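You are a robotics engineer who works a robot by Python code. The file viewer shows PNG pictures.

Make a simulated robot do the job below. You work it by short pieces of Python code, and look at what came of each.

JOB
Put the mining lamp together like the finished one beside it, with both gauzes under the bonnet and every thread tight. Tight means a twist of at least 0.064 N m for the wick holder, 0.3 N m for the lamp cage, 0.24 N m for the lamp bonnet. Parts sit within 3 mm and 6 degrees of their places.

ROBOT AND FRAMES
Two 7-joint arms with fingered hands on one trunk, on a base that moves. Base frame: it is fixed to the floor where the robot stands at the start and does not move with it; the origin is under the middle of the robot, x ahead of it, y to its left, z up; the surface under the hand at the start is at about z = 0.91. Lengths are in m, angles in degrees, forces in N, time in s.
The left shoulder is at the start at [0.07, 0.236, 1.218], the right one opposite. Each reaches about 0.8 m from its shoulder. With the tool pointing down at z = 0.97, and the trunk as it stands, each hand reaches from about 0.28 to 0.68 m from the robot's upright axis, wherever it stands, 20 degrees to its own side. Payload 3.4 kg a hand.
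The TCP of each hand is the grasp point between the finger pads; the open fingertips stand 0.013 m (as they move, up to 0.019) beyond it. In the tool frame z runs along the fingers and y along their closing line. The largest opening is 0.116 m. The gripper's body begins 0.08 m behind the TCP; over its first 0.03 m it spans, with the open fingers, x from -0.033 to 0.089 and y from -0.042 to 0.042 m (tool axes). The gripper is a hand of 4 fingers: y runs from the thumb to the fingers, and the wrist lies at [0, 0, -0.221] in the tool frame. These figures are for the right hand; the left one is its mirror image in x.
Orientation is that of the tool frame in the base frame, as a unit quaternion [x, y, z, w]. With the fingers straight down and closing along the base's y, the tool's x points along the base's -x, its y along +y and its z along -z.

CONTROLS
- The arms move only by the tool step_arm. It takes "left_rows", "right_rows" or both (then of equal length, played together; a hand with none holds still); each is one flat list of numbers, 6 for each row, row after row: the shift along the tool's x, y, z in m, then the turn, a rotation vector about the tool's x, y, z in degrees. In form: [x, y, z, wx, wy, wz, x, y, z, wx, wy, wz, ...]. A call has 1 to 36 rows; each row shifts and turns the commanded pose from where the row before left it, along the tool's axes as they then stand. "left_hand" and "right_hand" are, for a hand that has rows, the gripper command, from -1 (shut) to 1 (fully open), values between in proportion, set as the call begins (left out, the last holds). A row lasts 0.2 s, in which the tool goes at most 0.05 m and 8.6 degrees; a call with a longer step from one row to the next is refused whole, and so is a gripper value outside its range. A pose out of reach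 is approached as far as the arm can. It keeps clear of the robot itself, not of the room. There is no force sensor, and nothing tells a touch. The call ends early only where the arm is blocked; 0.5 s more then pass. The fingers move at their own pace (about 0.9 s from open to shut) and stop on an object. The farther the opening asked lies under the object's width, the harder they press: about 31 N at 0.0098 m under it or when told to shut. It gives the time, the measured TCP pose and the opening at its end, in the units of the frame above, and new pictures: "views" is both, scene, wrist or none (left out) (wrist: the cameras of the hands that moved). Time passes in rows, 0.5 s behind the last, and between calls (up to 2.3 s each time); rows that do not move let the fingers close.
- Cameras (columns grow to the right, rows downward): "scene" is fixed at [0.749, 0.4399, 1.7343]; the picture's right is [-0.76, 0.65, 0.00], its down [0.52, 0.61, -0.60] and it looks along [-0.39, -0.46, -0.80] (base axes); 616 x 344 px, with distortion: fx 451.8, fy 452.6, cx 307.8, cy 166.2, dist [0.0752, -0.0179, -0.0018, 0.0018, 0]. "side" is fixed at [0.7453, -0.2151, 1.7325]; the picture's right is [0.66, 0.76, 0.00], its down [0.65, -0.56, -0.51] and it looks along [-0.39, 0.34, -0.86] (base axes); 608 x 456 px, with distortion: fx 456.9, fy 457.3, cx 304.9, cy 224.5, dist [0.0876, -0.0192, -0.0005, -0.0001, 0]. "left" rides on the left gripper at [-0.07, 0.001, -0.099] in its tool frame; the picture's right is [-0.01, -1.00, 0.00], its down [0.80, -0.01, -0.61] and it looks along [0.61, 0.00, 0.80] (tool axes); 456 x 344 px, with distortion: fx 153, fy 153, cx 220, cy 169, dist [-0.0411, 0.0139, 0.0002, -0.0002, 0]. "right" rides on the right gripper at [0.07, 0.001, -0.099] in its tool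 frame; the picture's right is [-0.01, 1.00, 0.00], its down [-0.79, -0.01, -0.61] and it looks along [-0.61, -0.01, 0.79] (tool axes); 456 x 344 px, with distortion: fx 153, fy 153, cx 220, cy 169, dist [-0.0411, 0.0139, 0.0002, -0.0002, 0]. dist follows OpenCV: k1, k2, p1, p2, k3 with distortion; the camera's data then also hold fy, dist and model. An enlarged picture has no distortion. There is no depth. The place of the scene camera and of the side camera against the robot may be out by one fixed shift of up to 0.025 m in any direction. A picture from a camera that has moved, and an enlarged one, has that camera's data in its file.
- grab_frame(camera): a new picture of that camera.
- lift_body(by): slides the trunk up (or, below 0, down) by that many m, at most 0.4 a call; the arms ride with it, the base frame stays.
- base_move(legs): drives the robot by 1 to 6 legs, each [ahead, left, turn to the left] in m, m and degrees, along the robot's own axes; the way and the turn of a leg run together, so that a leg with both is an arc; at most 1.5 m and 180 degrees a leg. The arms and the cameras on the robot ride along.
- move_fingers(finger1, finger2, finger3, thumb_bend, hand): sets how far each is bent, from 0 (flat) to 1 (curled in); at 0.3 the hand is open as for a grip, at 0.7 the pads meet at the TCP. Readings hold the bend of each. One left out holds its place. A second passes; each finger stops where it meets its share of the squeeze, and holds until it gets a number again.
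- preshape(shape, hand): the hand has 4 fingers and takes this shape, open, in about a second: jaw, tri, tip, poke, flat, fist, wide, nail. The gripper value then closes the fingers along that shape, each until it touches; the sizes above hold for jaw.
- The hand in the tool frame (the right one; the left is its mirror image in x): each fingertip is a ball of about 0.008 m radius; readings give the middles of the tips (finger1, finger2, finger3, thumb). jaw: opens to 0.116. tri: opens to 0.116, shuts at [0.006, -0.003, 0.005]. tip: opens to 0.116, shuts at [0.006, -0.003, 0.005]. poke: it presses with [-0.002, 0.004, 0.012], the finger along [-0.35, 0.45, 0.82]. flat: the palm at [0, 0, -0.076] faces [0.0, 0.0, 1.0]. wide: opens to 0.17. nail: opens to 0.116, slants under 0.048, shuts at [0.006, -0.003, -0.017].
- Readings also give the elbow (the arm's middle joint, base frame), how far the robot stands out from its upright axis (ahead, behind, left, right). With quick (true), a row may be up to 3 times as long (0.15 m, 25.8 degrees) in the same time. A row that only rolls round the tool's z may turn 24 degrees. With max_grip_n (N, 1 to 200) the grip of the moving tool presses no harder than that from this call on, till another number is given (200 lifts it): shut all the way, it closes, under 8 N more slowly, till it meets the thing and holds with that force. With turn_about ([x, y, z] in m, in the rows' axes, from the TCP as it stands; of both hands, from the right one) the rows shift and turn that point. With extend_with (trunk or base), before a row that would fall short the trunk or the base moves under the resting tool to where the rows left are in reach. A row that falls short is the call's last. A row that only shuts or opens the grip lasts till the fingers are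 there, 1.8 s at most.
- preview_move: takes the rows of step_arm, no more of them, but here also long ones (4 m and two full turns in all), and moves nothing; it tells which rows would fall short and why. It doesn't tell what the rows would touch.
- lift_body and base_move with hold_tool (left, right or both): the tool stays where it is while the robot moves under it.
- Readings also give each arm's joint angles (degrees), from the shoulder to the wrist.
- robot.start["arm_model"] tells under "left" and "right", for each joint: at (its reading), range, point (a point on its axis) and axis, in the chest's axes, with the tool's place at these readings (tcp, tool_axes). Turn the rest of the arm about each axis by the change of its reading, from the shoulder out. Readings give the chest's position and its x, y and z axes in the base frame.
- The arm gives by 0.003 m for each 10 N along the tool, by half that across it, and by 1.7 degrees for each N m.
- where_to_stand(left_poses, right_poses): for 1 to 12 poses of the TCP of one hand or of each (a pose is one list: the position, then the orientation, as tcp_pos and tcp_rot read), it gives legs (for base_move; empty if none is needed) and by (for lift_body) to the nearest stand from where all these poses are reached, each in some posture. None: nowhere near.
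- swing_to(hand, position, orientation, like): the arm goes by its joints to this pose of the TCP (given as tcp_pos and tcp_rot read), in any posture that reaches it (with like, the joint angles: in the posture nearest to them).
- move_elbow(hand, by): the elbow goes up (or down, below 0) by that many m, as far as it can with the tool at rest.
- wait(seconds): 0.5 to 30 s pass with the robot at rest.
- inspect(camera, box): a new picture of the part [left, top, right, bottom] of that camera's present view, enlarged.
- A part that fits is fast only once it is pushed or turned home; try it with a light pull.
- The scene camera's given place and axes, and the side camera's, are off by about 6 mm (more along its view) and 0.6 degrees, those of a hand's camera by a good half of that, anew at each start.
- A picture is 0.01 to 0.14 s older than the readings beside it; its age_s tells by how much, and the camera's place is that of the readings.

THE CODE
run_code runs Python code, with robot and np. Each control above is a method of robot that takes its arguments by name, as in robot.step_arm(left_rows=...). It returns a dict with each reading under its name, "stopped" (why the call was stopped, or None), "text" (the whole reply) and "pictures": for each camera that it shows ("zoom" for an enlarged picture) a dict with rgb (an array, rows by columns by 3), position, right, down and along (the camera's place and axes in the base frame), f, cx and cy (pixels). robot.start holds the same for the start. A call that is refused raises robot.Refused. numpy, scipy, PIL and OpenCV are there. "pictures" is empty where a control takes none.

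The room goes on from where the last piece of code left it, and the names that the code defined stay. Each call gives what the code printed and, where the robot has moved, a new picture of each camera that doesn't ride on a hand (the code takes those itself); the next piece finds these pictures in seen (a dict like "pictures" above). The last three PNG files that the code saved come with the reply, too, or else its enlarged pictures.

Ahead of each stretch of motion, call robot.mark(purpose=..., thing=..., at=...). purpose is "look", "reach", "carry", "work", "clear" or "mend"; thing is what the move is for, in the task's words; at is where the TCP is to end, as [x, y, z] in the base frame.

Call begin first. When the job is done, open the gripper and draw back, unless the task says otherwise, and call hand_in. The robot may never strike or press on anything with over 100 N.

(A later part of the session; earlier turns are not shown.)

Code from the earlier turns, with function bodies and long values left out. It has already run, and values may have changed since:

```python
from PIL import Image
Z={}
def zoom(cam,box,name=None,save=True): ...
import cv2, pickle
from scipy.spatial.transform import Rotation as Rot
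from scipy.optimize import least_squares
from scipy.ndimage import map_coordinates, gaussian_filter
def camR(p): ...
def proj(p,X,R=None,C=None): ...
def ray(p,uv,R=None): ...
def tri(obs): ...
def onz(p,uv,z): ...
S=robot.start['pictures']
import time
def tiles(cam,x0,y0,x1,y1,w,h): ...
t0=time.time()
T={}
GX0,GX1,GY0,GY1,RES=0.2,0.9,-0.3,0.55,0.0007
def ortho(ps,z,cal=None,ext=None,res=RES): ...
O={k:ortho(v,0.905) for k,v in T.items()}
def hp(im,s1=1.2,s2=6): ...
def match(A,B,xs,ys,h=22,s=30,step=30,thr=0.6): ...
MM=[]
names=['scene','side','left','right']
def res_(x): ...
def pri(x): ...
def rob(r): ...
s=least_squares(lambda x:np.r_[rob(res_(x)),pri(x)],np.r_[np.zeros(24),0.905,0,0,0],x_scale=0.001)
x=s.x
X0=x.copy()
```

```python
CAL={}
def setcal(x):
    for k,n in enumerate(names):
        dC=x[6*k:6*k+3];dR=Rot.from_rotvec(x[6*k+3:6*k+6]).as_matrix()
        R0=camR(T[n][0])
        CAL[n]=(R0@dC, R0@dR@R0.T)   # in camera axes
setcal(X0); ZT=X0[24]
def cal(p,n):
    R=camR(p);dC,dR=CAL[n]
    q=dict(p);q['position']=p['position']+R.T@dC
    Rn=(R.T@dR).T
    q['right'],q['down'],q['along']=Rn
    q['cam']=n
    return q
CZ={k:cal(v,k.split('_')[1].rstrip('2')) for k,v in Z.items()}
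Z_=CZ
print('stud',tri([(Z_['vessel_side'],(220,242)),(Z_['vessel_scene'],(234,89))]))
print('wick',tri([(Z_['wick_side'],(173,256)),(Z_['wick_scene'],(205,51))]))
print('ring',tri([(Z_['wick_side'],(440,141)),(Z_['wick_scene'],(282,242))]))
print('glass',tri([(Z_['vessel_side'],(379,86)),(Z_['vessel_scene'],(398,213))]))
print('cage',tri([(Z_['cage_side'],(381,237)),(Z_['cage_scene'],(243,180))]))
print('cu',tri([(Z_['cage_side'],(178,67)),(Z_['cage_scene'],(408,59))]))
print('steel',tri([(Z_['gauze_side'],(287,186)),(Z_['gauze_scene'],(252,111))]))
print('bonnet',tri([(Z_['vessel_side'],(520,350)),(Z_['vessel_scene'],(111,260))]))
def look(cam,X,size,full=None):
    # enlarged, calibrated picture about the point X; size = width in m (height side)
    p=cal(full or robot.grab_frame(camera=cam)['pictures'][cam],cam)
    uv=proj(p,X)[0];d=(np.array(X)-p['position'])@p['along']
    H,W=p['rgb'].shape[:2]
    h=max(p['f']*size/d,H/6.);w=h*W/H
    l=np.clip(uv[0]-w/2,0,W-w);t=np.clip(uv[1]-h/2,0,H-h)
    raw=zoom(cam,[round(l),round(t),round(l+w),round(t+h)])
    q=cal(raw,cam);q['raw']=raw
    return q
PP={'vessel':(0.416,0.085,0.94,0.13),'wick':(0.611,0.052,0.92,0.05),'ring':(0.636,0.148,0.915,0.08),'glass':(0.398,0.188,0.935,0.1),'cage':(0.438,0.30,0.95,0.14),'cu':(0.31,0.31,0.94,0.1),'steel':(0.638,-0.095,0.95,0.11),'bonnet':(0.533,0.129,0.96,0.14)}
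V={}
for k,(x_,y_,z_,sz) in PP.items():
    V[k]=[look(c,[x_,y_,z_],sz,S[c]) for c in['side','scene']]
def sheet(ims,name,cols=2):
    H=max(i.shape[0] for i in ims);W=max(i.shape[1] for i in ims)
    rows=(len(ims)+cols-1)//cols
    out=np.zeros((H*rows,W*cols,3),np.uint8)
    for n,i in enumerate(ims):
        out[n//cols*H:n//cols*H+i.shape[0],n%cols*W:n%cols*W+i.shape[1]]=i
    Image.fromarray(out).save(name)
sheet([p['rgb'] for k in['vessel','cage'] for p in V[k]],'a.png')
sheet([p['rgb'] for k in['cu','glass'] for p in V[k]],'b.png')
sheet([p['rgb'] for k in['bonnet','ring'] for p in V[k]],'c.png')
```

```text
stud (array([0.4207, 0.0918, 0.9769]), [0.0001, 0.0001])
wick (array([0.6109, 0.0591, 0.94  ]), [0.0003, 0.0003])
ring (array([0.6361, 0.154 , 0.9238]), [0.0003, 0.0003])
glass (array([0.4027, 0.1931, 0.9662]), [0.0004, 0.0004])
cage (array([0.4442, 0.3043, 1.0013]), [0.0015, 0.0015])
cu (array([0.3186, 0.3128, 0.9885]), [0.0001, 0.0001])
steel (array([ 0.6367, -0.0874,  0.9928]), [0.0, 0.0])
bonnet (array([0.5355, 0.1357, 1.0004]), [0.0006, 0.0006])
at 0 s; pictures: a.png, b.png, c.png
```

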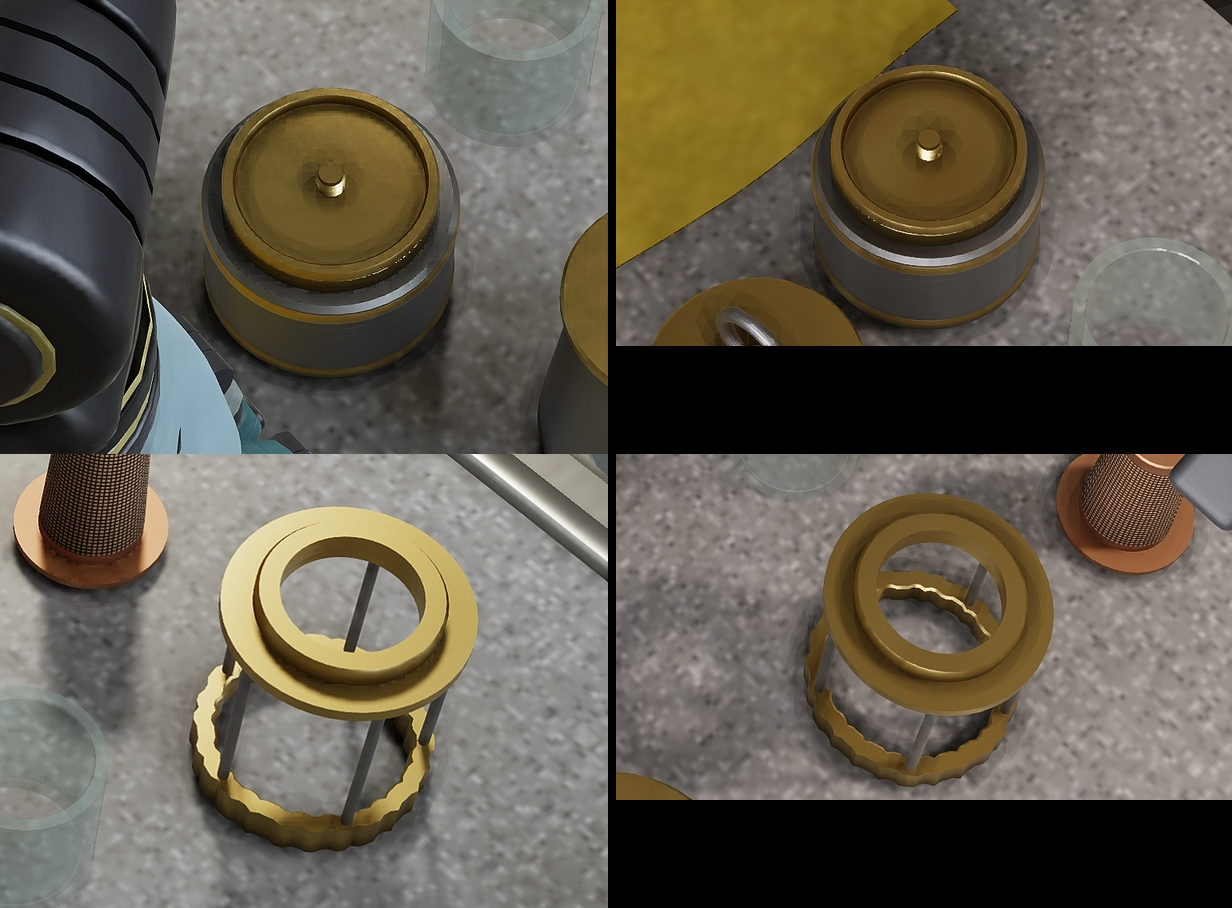

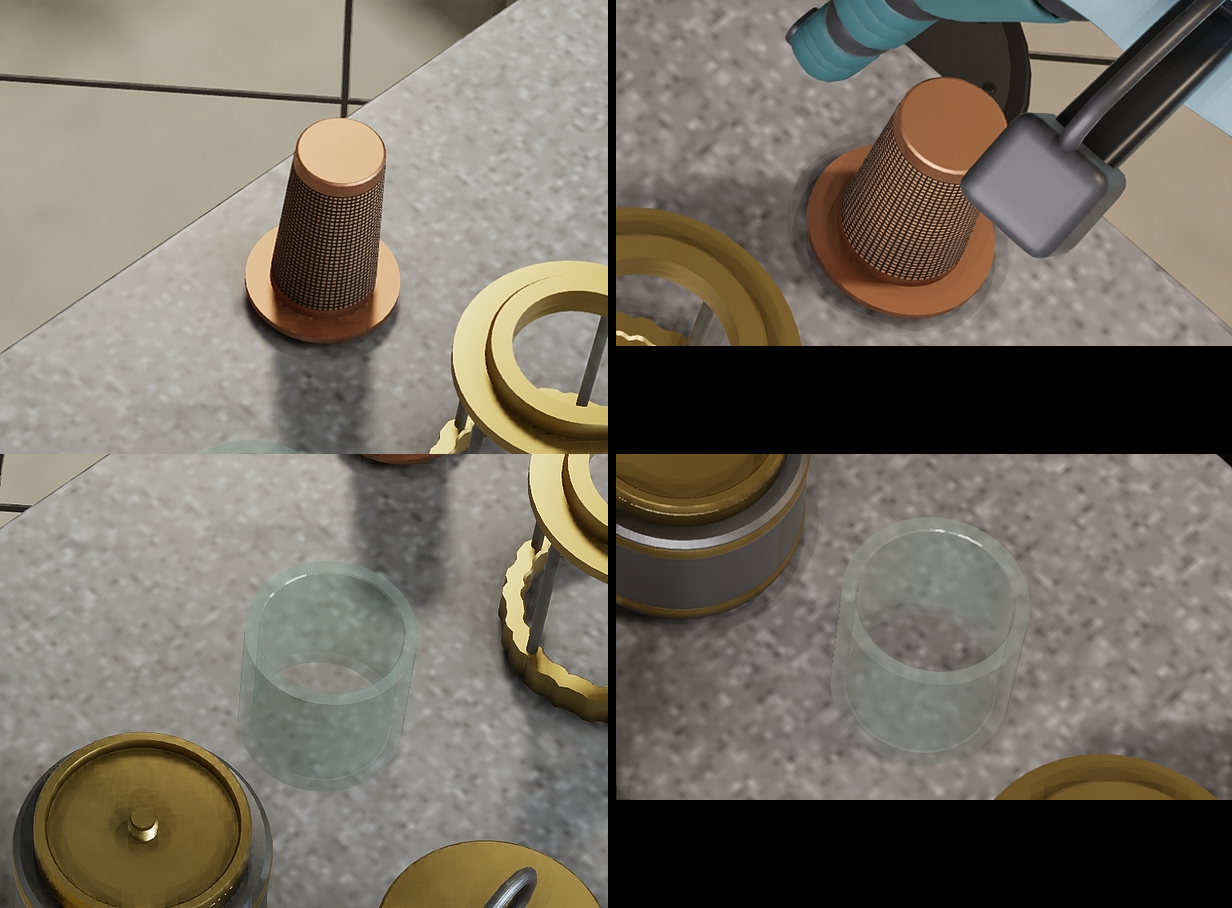

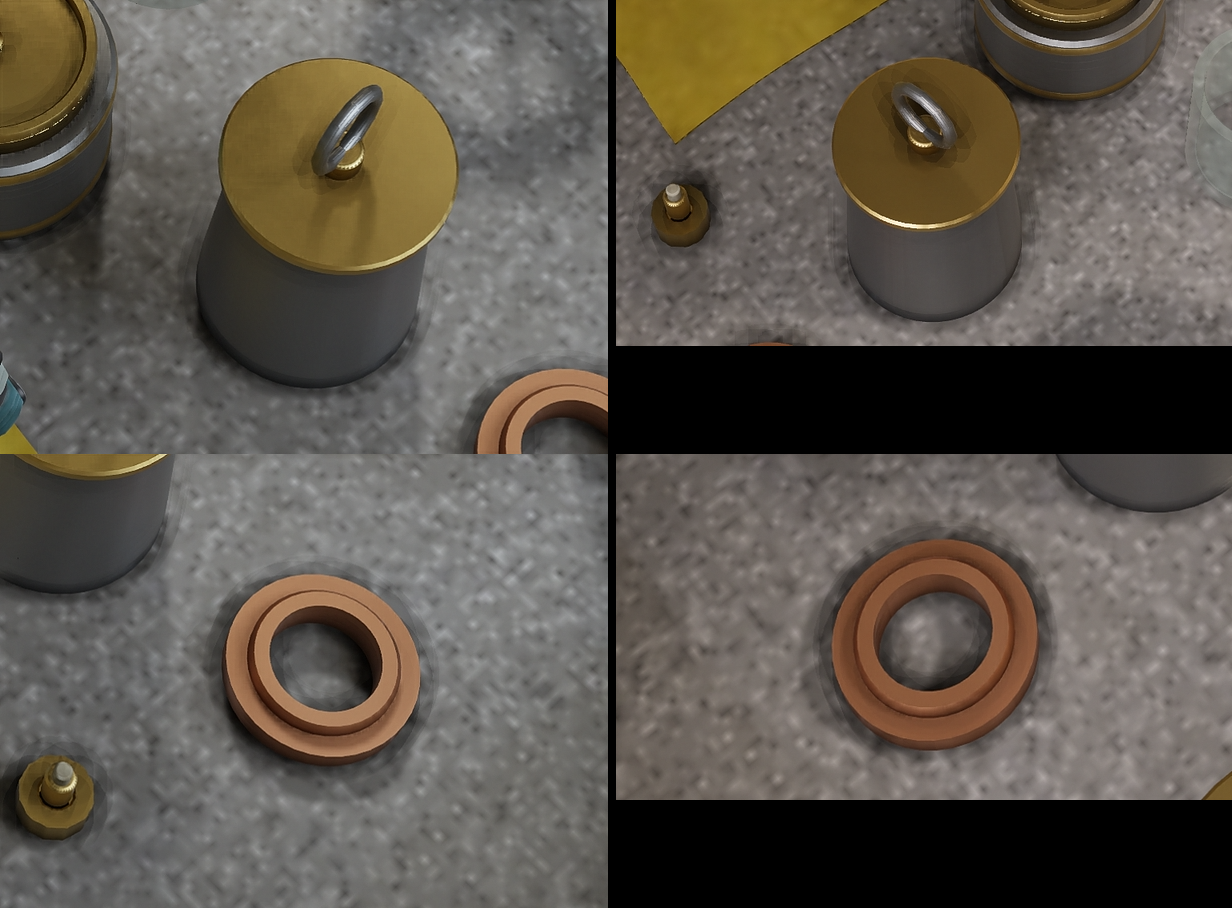

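```python
def circ(c,r,th,ax=None):
    P=np.c_[r*np.cos(th),r*np.sin(th),0*th]
    if ax is not None: P=Rot.from_rotvec([ax[0],ax[1],0]).apply(P)
    return P+np.array(c)
def arc(p,c,kind,n=90):
    a0=np.arctan2(p['position'][1]-c[1],p['position'][0]-c[0])
    if kind=='all': return np.linspace(0,2*np.pi,n,endpoint=False)
    if kind=='near': return a0+np.radians(np.linspace(-70,70,n//2))
    if kind=='far': return a0+np.pi+np.radians(np.linspace(-80,80,n//2))
    return a0+np.radians(np.linspace(kind[0],kind[1],n//2))
def snap(p,c,r,kind,w,ax=None,minig=3):
    th=arc(p,c,kind)
    uv=proj(p,circ(c,r,th,ax));t=proj(p,circ(c,r,th+1e-3,ax))-uv
    t/=np.linalg.norm(t,axis=1)[:,None];n=np.c_[t[:,1],-t[:,0]]
    if '_g' not in p: p['_g']=gaussian_filter(p['rgb'].astype(np.float32),(0.8,0.8,0))
    s=np.arange(-w-.5,w+.51,0.25)
    prof=0
    for o in(-2,-1,0,1,2):
        Q=uv[:,None,:]+s[None,:,None]*n[:,None,:]+o*t[:,None,:]
        prof=prof+np.stack([map_coordinates(p['_g'][...,k],[Q[...,1],Q[...,0]],order=1,mode='nearest') for k in range(3)],-1)/5
    g=np.linalg.norm(prof[:,4:]-prof[:,:-4],axis=2);ss=s[2:-2]
    k=g.argmax(1);H,W=p['rgb'].shape[:2]
    ok=(g.max(1)>minig)&(k>0)&(k<len(ss)-1)&(uv[:,0]>3)&(uv[:,0]<W-3)&(uv[:,1]>3)&(uv[:,1]<H-3)
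    return th[ok],(uv+ss[k][:,None]*n)[ok],n[ok]
def fitpart(ps,xy,circles,ws=(6,4,2.5,2),fixed=False,verbose=True,tilt=False,dzfree=False):
    # circles: list of (z,r,kind,fixz)
    xy=np.array(xy,float);zr=np.array([c[:2] for c in circles],float);ax=np.zeros(2);dz=0
    zr0=zr.copy();zref=zr0[:,1].argmax();zref=zr0[0,0]
    def cen(xy,z,ax): return np.r_[xy,zref]+Rot.from_rotvec([ax[0],ax[1],0]).apply([0,0,z-zref])
    for w in ws:
        E=[(p,i)+snap(p,cen(xy,zr[i,0],ax),zr[i,1],c[2],w,ax) for p in ps for i,c in enumerate(circles)]
        def unpack(x):
            if fixed: q=zr0+[x[4],0]
            else: q=x[5:].reshape(-1,2)
            return x[:2],x[2:4],q
        def f(x,prior=True):
            xy_,ax_,q=unpack(x);r=[]
            for p,i,th,e,n in E:
                if len(th): r.append(((proj(p,circ(cen(xy_,q[i,0],ax_),q[i,1],th,ax_))-e)*n).sum(1))
            if prior:
                r.append(x[2:4]*(1 if tilt else 1e4));r.append([x[4]*(10 if dzfree else 1e5)])
                if not fixed:
                    r.append([(q[i,0]-zr0[i,0])*(1e5 if len(c)>3 and c[3] else 100) for i,c in enumerate(circles)])
            return np.concatenate(r)
        x0=np.r_[xy,ax,dz] if fixed else np.r_[xy,ax,0,zr.ravel()]
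        s=least_squares(f,x0,loss='cauchy',f_scale=0.6,x_scale=1e-3)
        xy,ax,zr=unpack(s.x);dz=s.x[4]
    rr=f(s.x,False)
    if verbose:
        print('xy',xy,'tilt',np.degrees(ax).round(2),'dz %.4f'%dz,'med px %.2f'%np.median(abs(rr)),'n',len(rr),'inl %.2f'%np.mean(abs(rr)<1))
        if not fixed:
            for (z,r),c in zip(zr,circles): print('   z %.4f (h %.1f) dia %.1f'%(z,(z-ZT)*1e3,r*2e3),c[2])
    return dict(xy=xy,zr=zr,ax=ax,dz=dz,cs=[(cen(xy,z,ax),r,c[2]) for (z,r),c in zip(zr,circles)])
def draw(p,F,sc=1):
    im=cv2.resize(p['rgb'],None,fx=sc,fy=sc,interpolation=cv2.INTER_CUBIC) if sc!=1 else p['rgb'].copy()
    for c,r,kind in F['cs']:
        uv=(proj(p,circ(c,r,arc(p,c,kind,72),F.get('ax')))+.5)*sc-.5
        for u in uv: cv2.circle(im,(int(round(u[0]*16)),int(round(u[1]*16))),12,(255,0,0),-1,cv2.LINE_AA,4)
    return im
def rz(p,xy,uv):
    # radius for a silhouette pixel
    d=ray(p,uv)[0];n=np.cross(d,[0,0,1]);n/=np.linalg.norm(n)
    return (np.r_[xy,0]-p['position'])@n
def zat(p,xy,r,uv,near=True):
    d=ray(p,uv)[0];o=p['position'][:2]-xy
    a=d[:2]@d[:2];b=o@d[:2];c=o@o-r*r
    t=(-b+(-1 if near else 1)*np.sqrt(max(b*b-a*c,0)))/a
    return p['position'][2]+t*d[2]
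F={}
F['vessel']=fitpart(V['vessel'],[0.4207,0.0918],[(0.9769,0.004,'far'),(0.972,0.0365,'far'),(0.972,0.033,'all'),(ZT,0.044,'near',1)])
F['cage']=fitpart(V['cage'],[0.4442,0.3043],[(1.0013,0.0235,'all'),(1.0013,0.031,'all'),(0.993,0.043,'far'),(0.990,0.043,'near'),(ZT,0.045,'near',1)])
F['ring']=fitpart(V['ring'],[0.6361,0.154],[(0.9238,0.0171,'all'),(0.9238,0.022,'all'),(0.918,0.0295,'all'),(ZT,0.0295,'near',1)])
F['glass']=fitpart(V['glass'],[0.4027,0.1931],[(0.9662,0.0245,'all'),(0.9662,0.029,'all'),(ZT,0.029,'near',1)])
F['cu']=fitpart(V['cu'],[0.3186,0.3128],[(0.9885,0.0155,'far'),(0.913,0.029,(-120,120)),(ZT,0.029,(-50,50),1)])
F['bonnet']=fitpart(V['bonnet'],[0.5355,0.1357],[(0.996,0.0375,'far'),(0.995,0.0375,'near'),(ZT,0.038,'near',1)])
F['steel']=fitpart(V['steel'],[0.6367,-0.0874],[(0.9928,0.0185,'far'),(0.913,0.029,(-110,110)),(ZT,0.029,(-50,50),1)])
F['wick']=fitpart(V['wick'],[0.6109,0.0591],[(0.94,0.0025,'all'),(0.92,0.0115,(-130,130)),(ZT,0.0115,'near',1)])
sheet([draw(p,F[k]) for k in['vessel','cage','ring'] for p in V[k]],'a.png')
sheet([draw(p,F[k]) for k in['cu','glass','steel'] for p in V[k]],'b.png')
sheet([draw(p,F[k]) for k in['bonnet','wick'] for p in V[k]],'c.png')
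```

```text
xy [0.4207 0.092 ] tilt [0. 0.] dz -0.0000 med px 0.26 n 420 inl 0.89
   z 0.9777 (h 67.5) dia 7.6 far
   z 0.9725 (h 62.2) dia 71.6 far
   z 0.9733 (h 63.0) dia 64.2 all
   z 0.9103 (h 0.0) dia 83.7 near
xy [0.4444 0.304 ] tilt [-0.  0.] dz -0.0000 med px 0.24 n 549 inl 0.92
   z 1.0057 (h 95.4) dia 49.1 all
   z 1.0057 (h 95.4) dia 63.3 all
   z 0.9982 (h 87.9) dia 87.5 far
   z 0.9931 (h 82.8) dia 87.1 near
   z 0.9103 (h -0.0) dia 87.0 near
xy [0.6363 0.1538] tilt [-0. -0.] dz 0.0000 med px 0.24 n 580 inl 0.96
   z 0.9250 (h 14.7) dia 35.6 all
   z 0.9248 (h 14.5) dia 45.3 all
   z 0.9200 (h 9.7) dia 61.5 all
   z 0.9103 (h 0.0) dia 55.2 near
xy [0.4031 0.1932] tilt [ 0. -0.] dz 0.0000 med px 0.30 n 390 inl 0.89
   z 0.9668 (h 56.5) dia 49.9 all
   z 0.9677 (h 57.4) dia 59.5 all
   z 0.9103 (h -0.0) dia 59.8 near
xy [0.3183 0.3134] tilt [ 0. -0.] dz 0.0000 med px 0.48 n 241 inl 0.81
   z 0.9880 (h 77.7) dia 32.9 far
   z 0.9168 (h 6.5) dia 59.6 (-120, 120)
   z 0.9103 (h 0.0) dia 53.8 (-50, 50)
xy [0.5345 0.135 ] tilt [ 0. -0.] dz 0.0000 med px 0.25 n 254 inl 0.94
   z 1.0001 (h 89.8) dia 73.3 far
   z 1.0011 (h 90.8) dia 74.0 near
   z 0.9103 (h 0.0) dia 74.0 near
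xy [ 0.6366 -0.087 ] tilt [0. 0.] dz -0.0000 med px 0.27 n 259 inl 0.96
   z 0.9948 (h 84.5) dia 36.8 far
   z 0.9105 (h 0.3) dia 59.5 (-110, 110)
   z 0.9103 (h -0.0) dia 59.3 (-50, 50)
xy [0.6112 0.0591] tilt [-0. -0.] dz 0.0000 med px 0.24 n 338 inl 0.94
   z 0.9408 (h 30.5) dia 5.8 all
   z 0.9217 (h 11.5) dia 23.4 (-130, 130)
   z 0.9103 (h -0.0) dia 23.7 near
at 0 s; pictures: a.png, b.png, c.png
```

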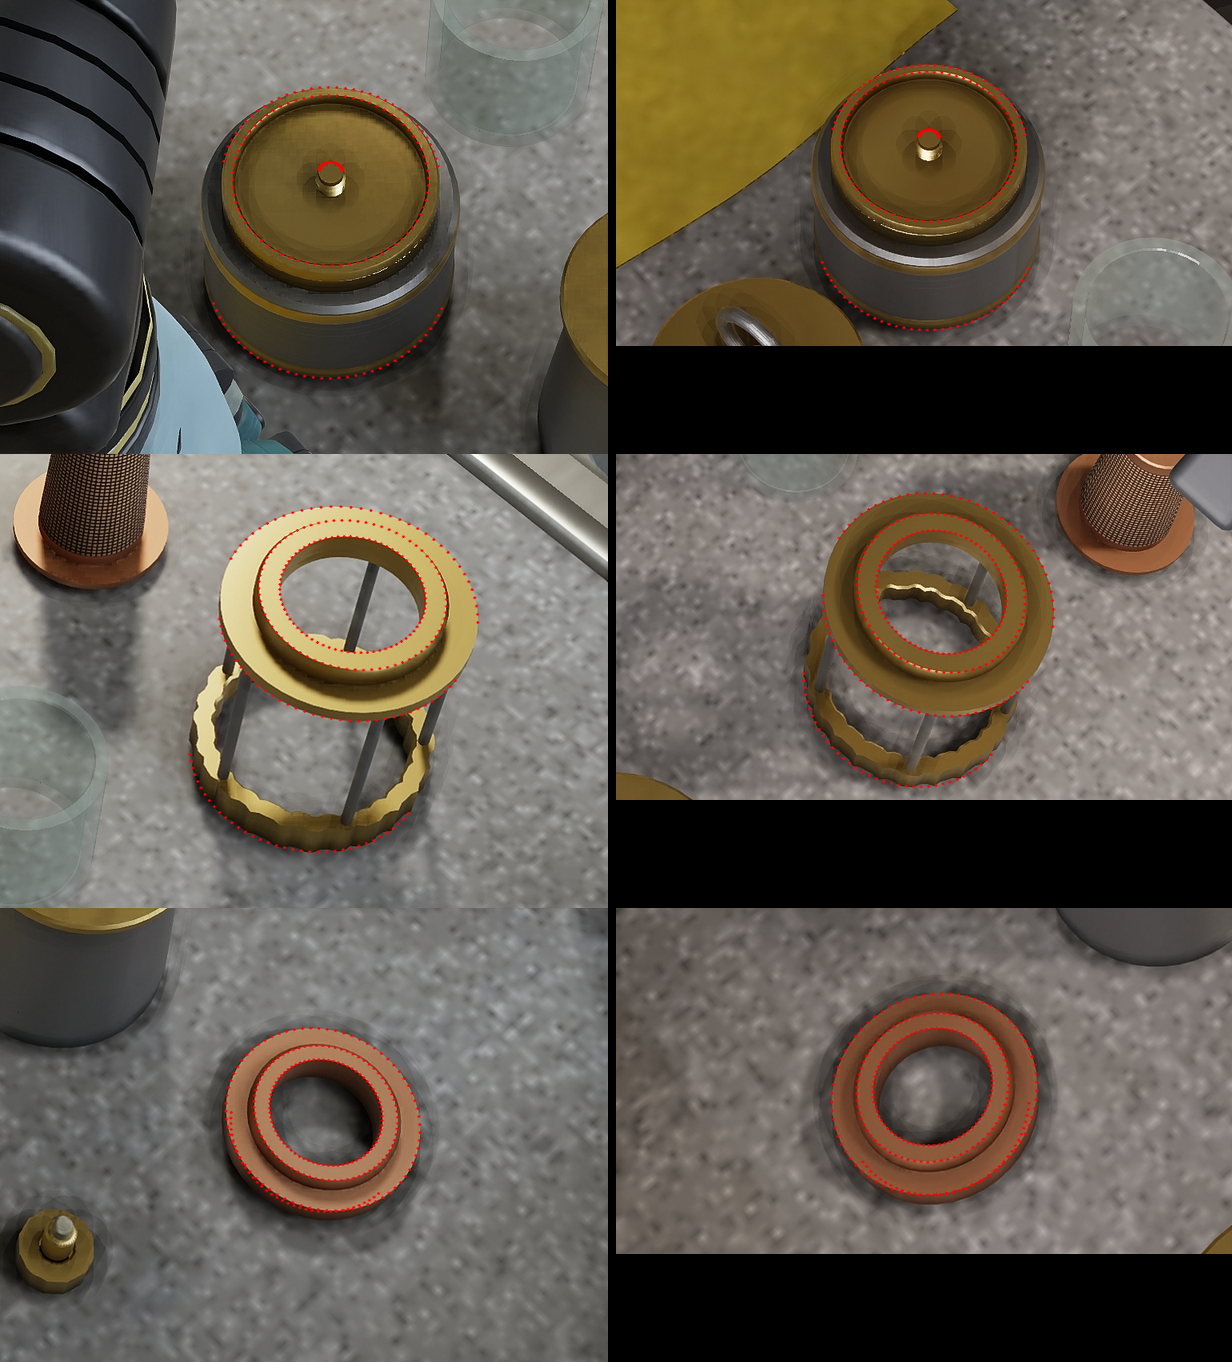

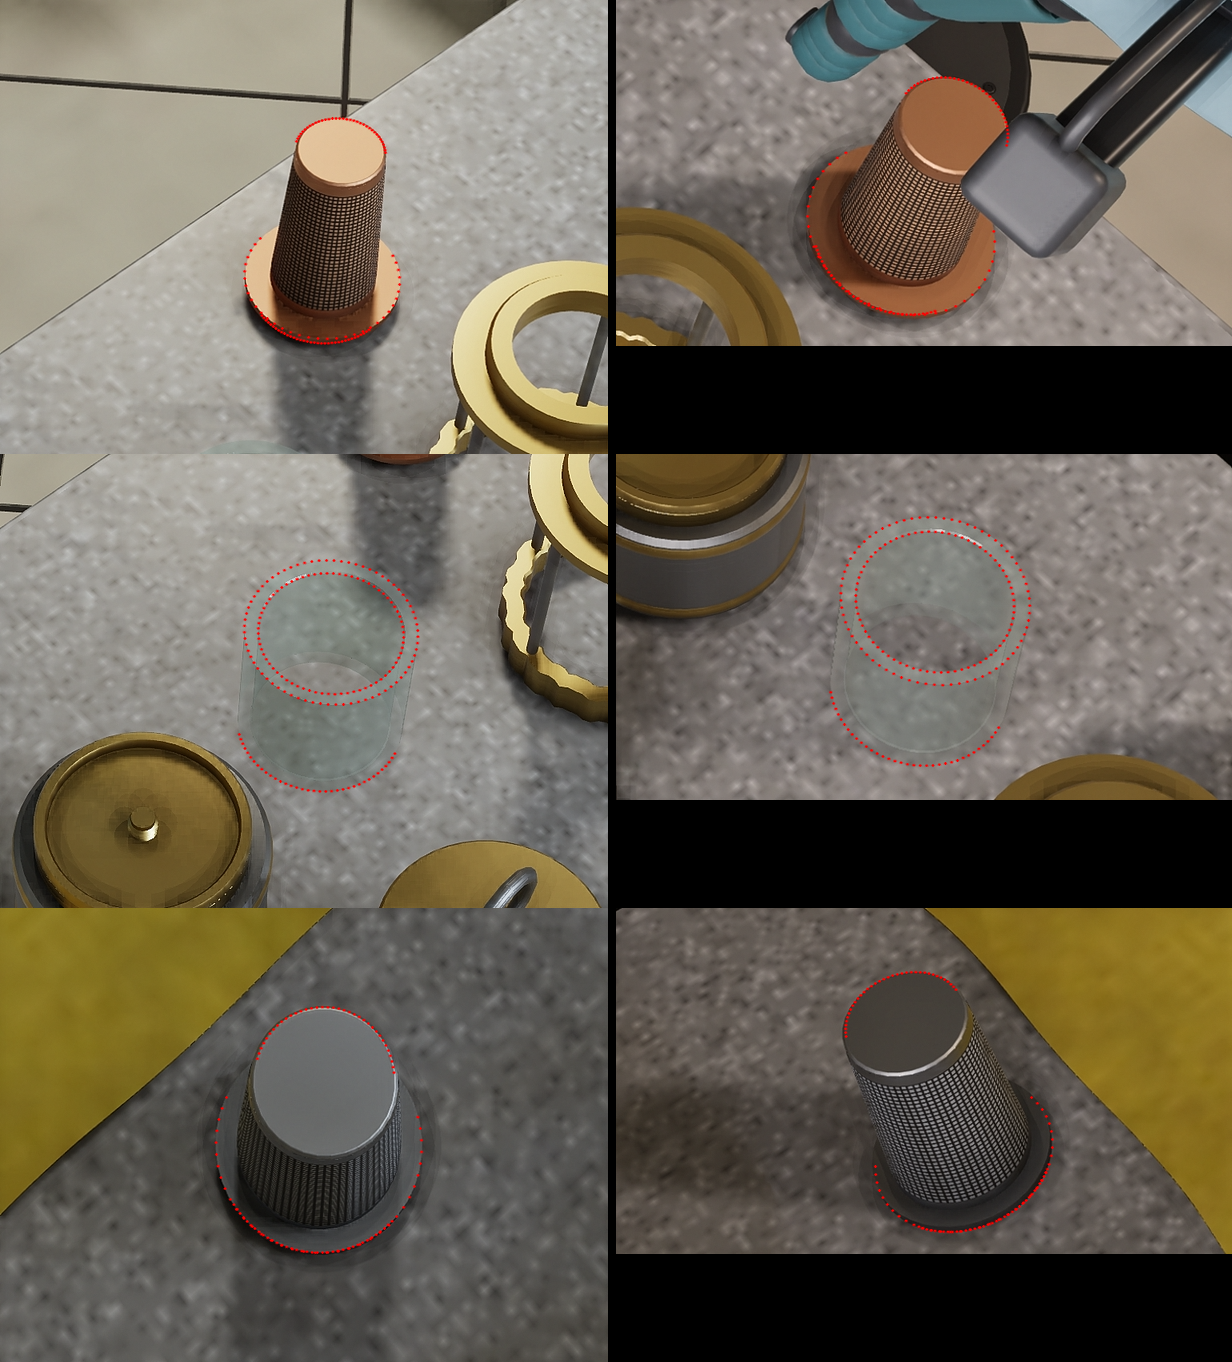

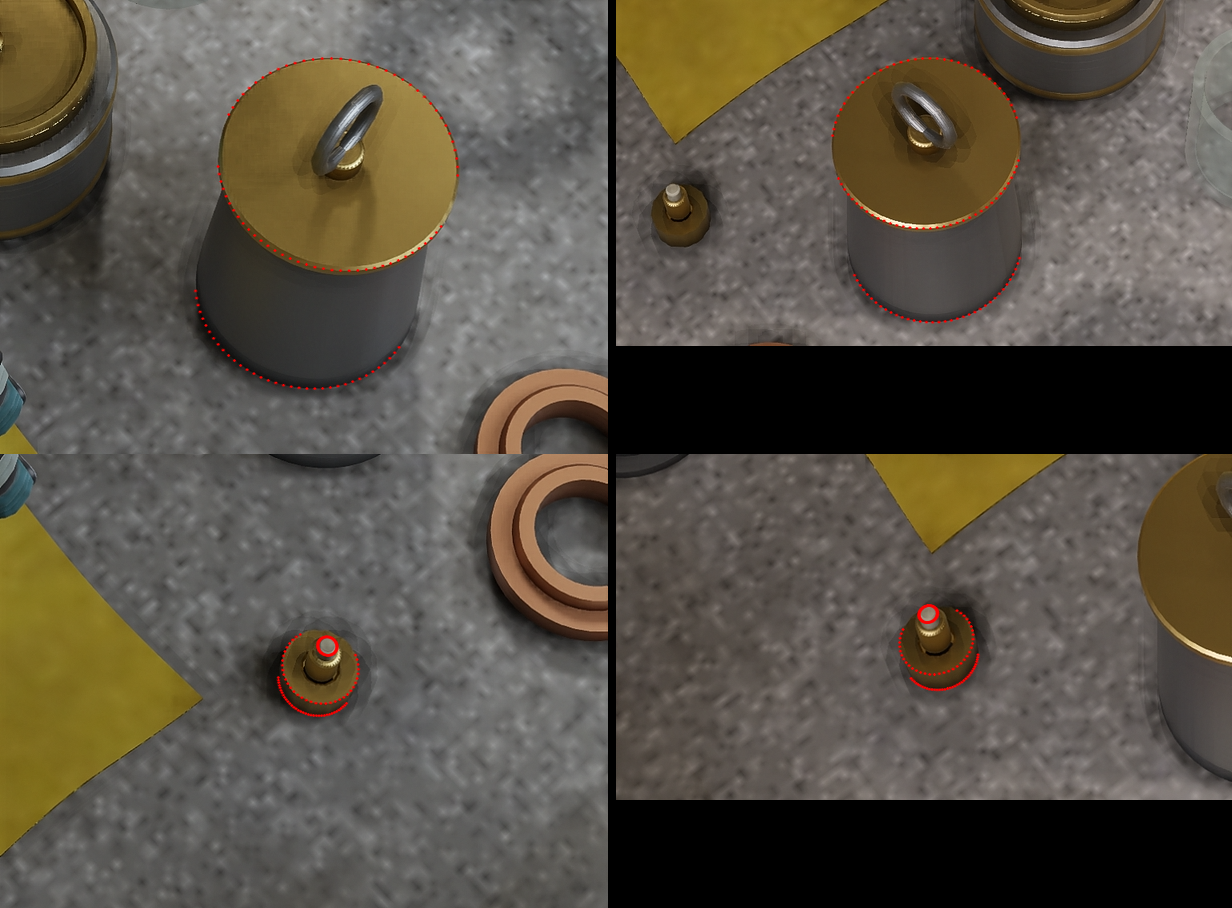

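```python
fs=CZ['fin_side'];fr=CZ['fin_right']
print(onz(fs,[(190,418)],ZT),onz(fs,[(108,345)],ZT))
V['fin']=[look('side',[0.64,0.36,0.98],0.2,S['side']),look('side',[0.64,0.36,1.09],0.16,S['side']),fr]
hs=[look('side',[0.558,-0.112,1.23],0.22,S['side']),look('scene',[0.558,-0.112,1.24],0.22,S['scene']),look('side',[0.45,0.388,1.26],0.22,S['side']),look('scene',[0.434,0.388,1.28],0.22,S['scene'])]
sheet([p['rgb'] for p in hs],'a.png')
sheet([p['rgb'] for p in V['fin']],'b.png')
sc=cal(S['scene'],'scene');sd=cal(S['side'],'side')
print('counter corner',onz(sc,[(272,97),(355,24),(238,68),(435,228)],ZT))
print('cloth',onz(sc,[(251,120),(320,177),(231,246),(163,173)],ZT))
```

```text
[[0.6657 0.303  0.9103]] [[0.6089 0.3037 0.9103]]
counter corner [[ 0.2656 -0.2527  0.9103]
 [-0.1056 -0.3312  0.9103]
 [ 0.2675 -0.3987  0.9103]
 [ 0.2464  0.264   0.9103]]
cloth [[ 0.3538 -0.2234  0.9103]
 [ 0.3395  0.0154  0.9103]
 [ 0.587   0.0261  0.9103]
 [ 0.598  -0.2209  0.9103]]
at 0 s; pictures: a.png, b.png
```

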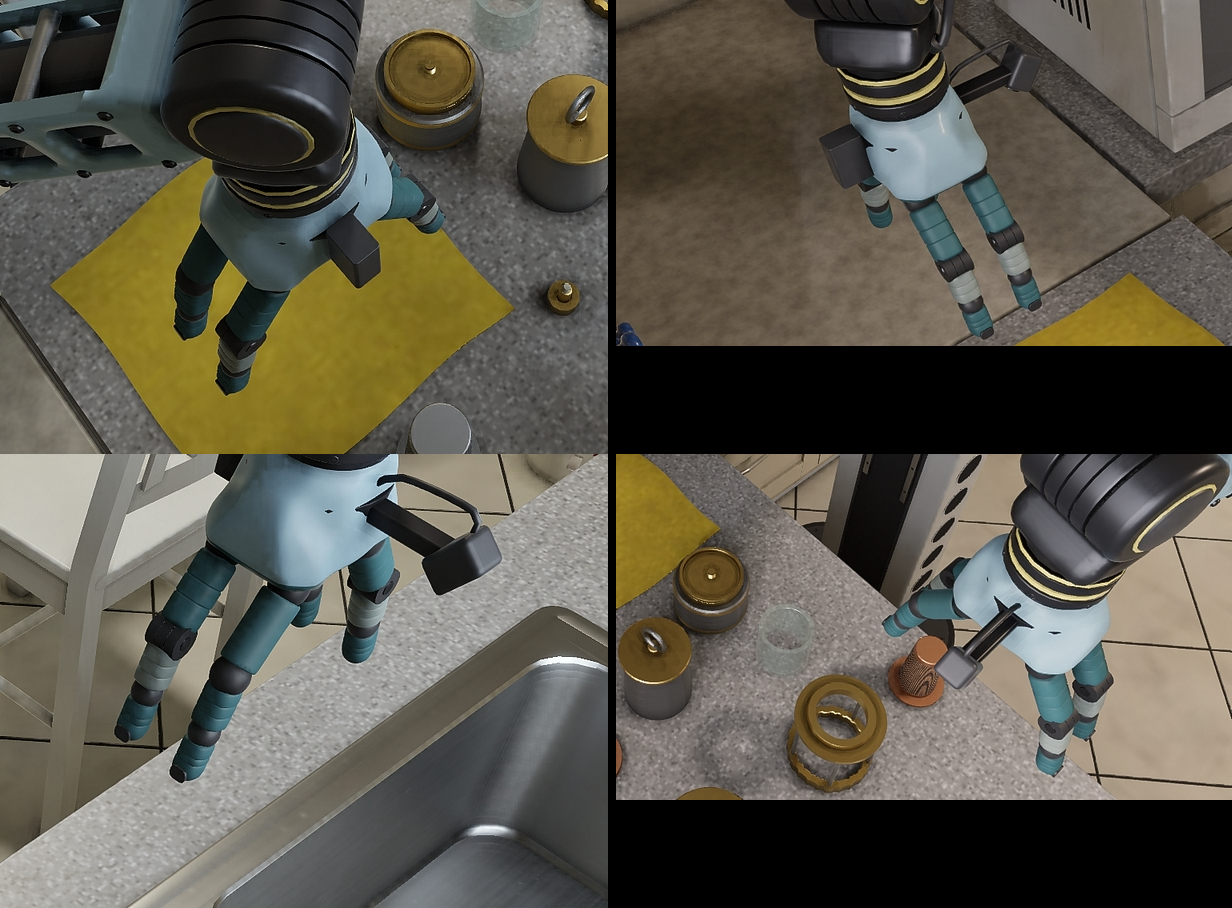

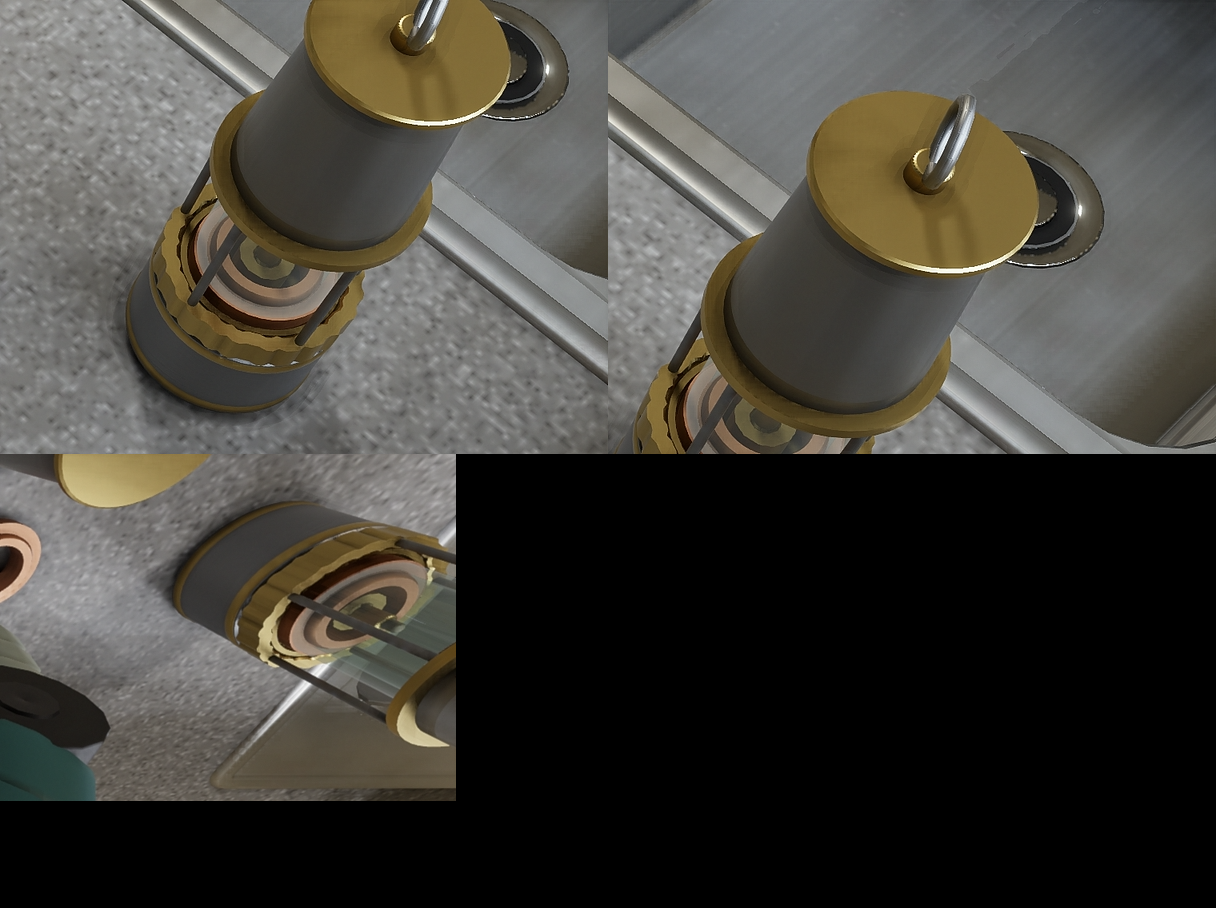

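```python
def Rq(q): return Rot.from_quat(q).as_matrix()
st=robot.start
def totool(X,h,r=st): return Rq(r[h+'_tcp_rot']).T@(np.array(X)-np.array(r[h+'_tcp_pos']))
for nm,a,b in [('block',(368,262),(832-616,150)),('tip3',(233,383),(879-616,218))]:
    X,e=tri([(hs[0],a),(hs[1],b)]);print(nm,totool(X,'right'),e)
X,e=tri([(hs[2],(468,555-454)),(hs[3],(957-616,668-454))]);print('lcam',totool(X,'left'),e)
f0=V['fin'][0]
c=fitpart([f0,fr],[0.637,0.333],[(ZT,0.0419,'near',1)],ws=(12,8,4,2),fixed=True)
xy=c['xy']
for nm,p,r,uv in [('plate low',f0,0.0436,(335,270)),('cap',f0,0.037,(430,124)),('knurl low',f0,0.0435,(255,362)),('knurl top',f0,0.0435,(262,346)),('band',f0,0.042,(250,370)),('ring',f0,0.0307,(262,321)),('bonnet low',f0,0.037,(335,251))]:
    print(nm,(zat(p,xy,r,uv)-ZT)*1e3)
```

```text
block [-0.0472  0.0018 -0.1137] [0.002, 0.002]
tip3 [-0.0165 -0.065   0.009 ] [0.0006, 0.0006]
lcam [-0.0767  0.0003 -0.1138] [0.0004, 0.0004]
xy [0.6376 0.332 ] tilt [ 0. -0.] dz 0.0000 med px 0.71 n 66 inl 0.62
plate low 137.6239781788011
cap 232.56255568106488
knurl low 55.538308415439715
knurl top 70.01907730518764
band 45.21229069323351
ring 69.05071820812059
bonnet low 141.23178649522595
at 0 s; pictures: none, as the robot has not moved
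```

```python
F['fin']=fitpart(V['fin'],[0.6376,0.332],[(ZT,0.0419,'near',1),(ZT+0.136,0.0436,'near'),(ZT+0.230,0.0368,'far'),(ZT+0.141,0.037,'near'),(ZT+0.069,0.0307,'near'),(ZT+0.044,0.042,'near')],ws=(6,4,2.5,2))
sheet([draw(p,F['fin']) for p in V['fin']],'a.png')
# silhouettes and heights of the others
pv=V['vessel'][0];xy=F['vessel']['xy']
for nm,r,uv in [('band low',0.042,(328,324)),('band top',0.042,(328,316)),('chamfer top',0.039,(329,306)),('collar low',0.0358,(329,290)),('stud base',0.0045,(330,198))]:
    print(nm,(zat(pv,xy,r,uv)-ZT)*1e3)
print('recess floor',(zat(pv,xy,0.032,(332,105),False)-ZT)*1e3,'stud r',rz(pv,xy,(316,184)),rz(pv,xy,(345,185)))
p=V['cu'][0];xy=F['cu']['xy']
print('cu',rz(p,xy,(271,275)),rz(p,xy,(378,285)),rz(p,xy,(294,155)),rz(p,xy,(385,165)))
p=V['steel'][1];xy=F['steel']['xy']
print('steel',rz(p,xy,(885-616,1160-908)),rz(p,xy,(1028-616,1125-908)))
p=V['bonnet'][0];xy=F['bonnet']['xy']
print('bonnet',rz(p,xy,(219,195)),rz(p,xy,(198,265)),rz(p,xy,(428,245)))
print('bonnet ring',tri([(V['bonnet'][0],(372,93)),(V['bonnet'][1],(905-616,88))]))
p=V['cage'][0];xy=F['cage']['xy']
print('cage ring top',(zat(p,xy,0.0435,(325,828-454))-ZT)*1e3)
def big(p,box,sc=3):
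    l,t,r,b=box
    return cv2.resize(p['rgb'][t:b,l:r],None,fx=sc,fy=sc,interpolation=cv2.INTER_CUBIC)
sheet([big(V['cu'][0],(220,200,430,360)),big(V['cu'][1],(180,170,390,330)),big(V['cage'][0],(170,230,450,410),2.2),big(V['cage'][1],(170,160,450,340),2.2)],'b.png')
```

```text
xy [0.6379 0.3334] tilt [0. 0.] dz 0.0000 med px 0.23 n 534 inl 0.92
   z 0.9103 (h 0.0) dia 83.8 near
   z 1.0456 (h 135.3) dia 87.3 near
   z 1.1407 (h 230.5) dia 73.3 far
   z 1.0506 (h 140.3) dia 74.0 near
   z 0.9801 (h 69.8) dia 61.5 near
   z 0.9533 (h 43.0) dia 85.4 near
band low 40.6628233152887
band top 46.4109272084805
chamfer top 47.672999171216034
collar low 52.76600824085431
stud base 57.940984046405575
recess floor 56.7649110631675 stud r 0.004573329575543627 -0.004967321276672936
cu 0.019336223572383186 -0.021817371728595013 0.016240903064582608 -0.016891324721764422
steel 0.02375814811808266 -0.023089837373661076
bonnet 0.033659819047533096 0.036276170520583934 -0.03397883122905062
bonnet ring (array([0.5408, 0.1349, 1.0515]), [0.0008, 0.0008])
cage ring top 15.735427876607089
at 0 s; pictures: a.png, b.png
```

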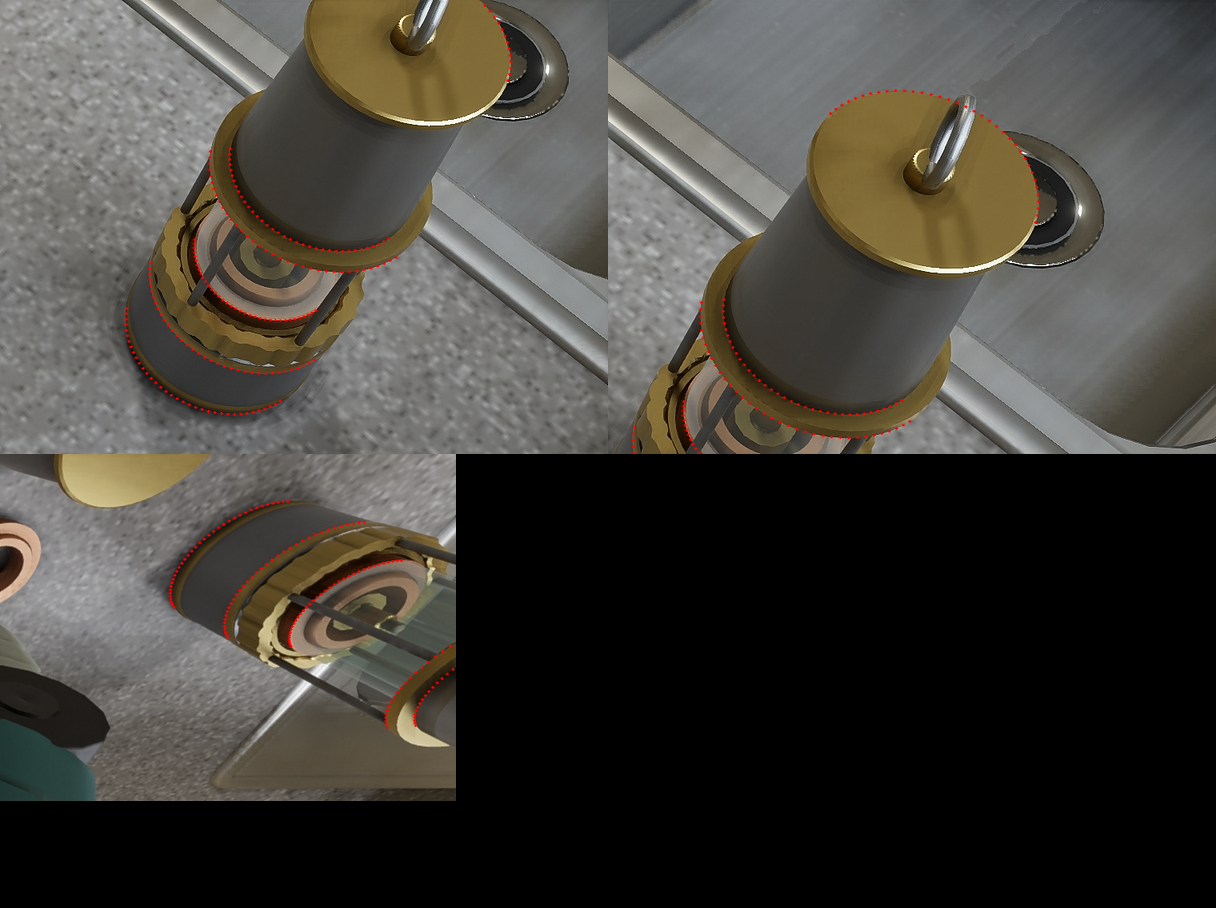

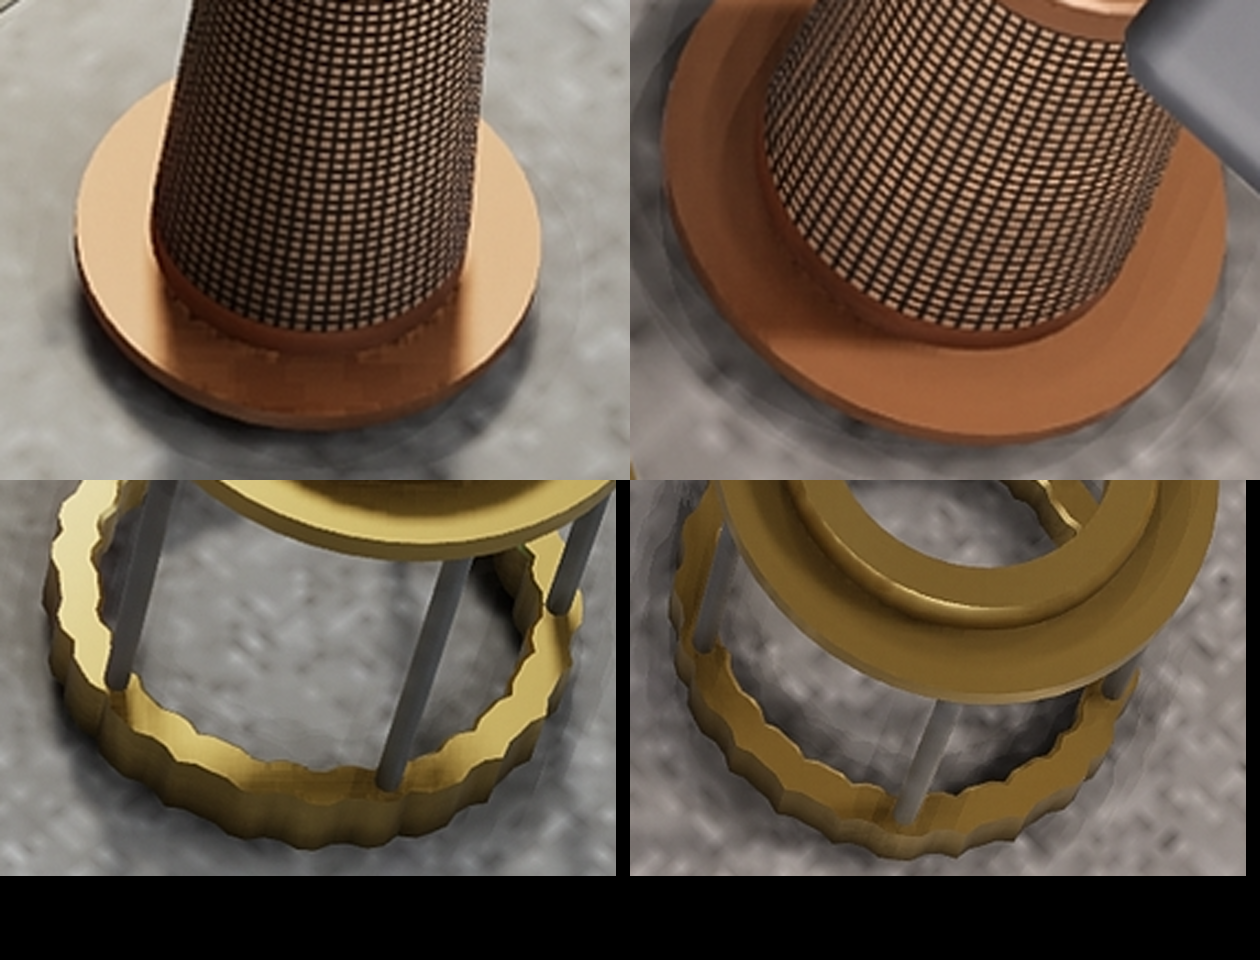

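```python
def Rdown(yaw): return Rot.from_euler('z',yaw,degrees=True).as_matrix()@np.diag([-1.,1,-1])
def Rhold(az,pitch):
    a,t=np.radians([az,pitch])
    z=np.array([np.cos(a)*np.cos(t),np.sin(a)*np.cos(t),-np.sin(t)])
    x=np.array([np.cos(a)*np.sin(t),np.sin(a)*np.sin(t),np.cos(t)])
    return np.c_[x,np.cross(z,x),z]
def torows(p,R,poses):
    rows=[]
    for p1,R1 in poses:
        rows+=list(R.T@(np.array(p1)-p))+list(np.degrees(Rot.from_matrix(R.T@R1).as_rotvec()))
        p,R=np.array(p1),R1
    return [float(v) for v in rows]
LAST=robot.start
def meas(h,r=None):
    r=r or LAST
    return np.array(r[h+'_tcp_pos'],float),Rq(r[h+'_tcp_rot'])
CMD={h:meas(h) for h in('left','right')}
def prev(left=None,right=None):
    kw={}
    n=max(len(left or []),len(right or []))
    for h,ps in(('left',left),('right',right)):
        if ps: kw[h+'_rows']=torows(*CMD[h],list(ps)+[ps[-1]]*(n-len(ps)))
    r=robot.preview_move(**kw)
    return r
VX=np.r_[F['vessel']['xy']]
def holdpose(az,pitch=10,ht=0.028,back=0):
    R=Rhold(az,pitch)
    return np.r_[VX,ZT+ht]-R@np.array([-0.019,0,0.008])-back*np.r_[R[:2,2],0]/np.linalg.norm(R[:2,2]),R
for az in(45,60,75):
    p,R=holdpose(az);p1,_=holdpose(az,back=0.08)
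    r=prev(right=[(p1+[0,0,0.05],R),(p,R)])
    print(az,p,r['text'])
print(r.keys())
```

```text
45 [0.4175 0.0888 0.9584] every row is in reach
right fingertips at the last pose, as now bent (base frame): [[0.469, 0.047, 0.976], [0.464, 0.042, 0.939], [0.371, 0.135, 0.938], [0.375, 0.14, 0.976]]
60 [0.4185 0.088  0.9584] every row is in reach
right fingertips at the last pose, as now bent (base frame): [[0.478, 0.061, 0.976], [0.475, 0.055, 0.939], [0.361, 0.121, 0.938], [0.364, 0.127, 0.976]]
75 [0.4196 0.0876 0.9584] every row is in reach
right fingertips at the last pose, as now bent (base frame): [[0.484, 0.077, 0.976], [0.483, 0.071, 0.939], [0.355, 0.105, 0.938], [0.357, 0.111, 0.976]]
dict_keys(['stopped', 'text', 'every row is in reach', 'right fingertips at the last pose, as now bent (base frame)', 'pictures'])
at 0 s; pictures: scene, side
```

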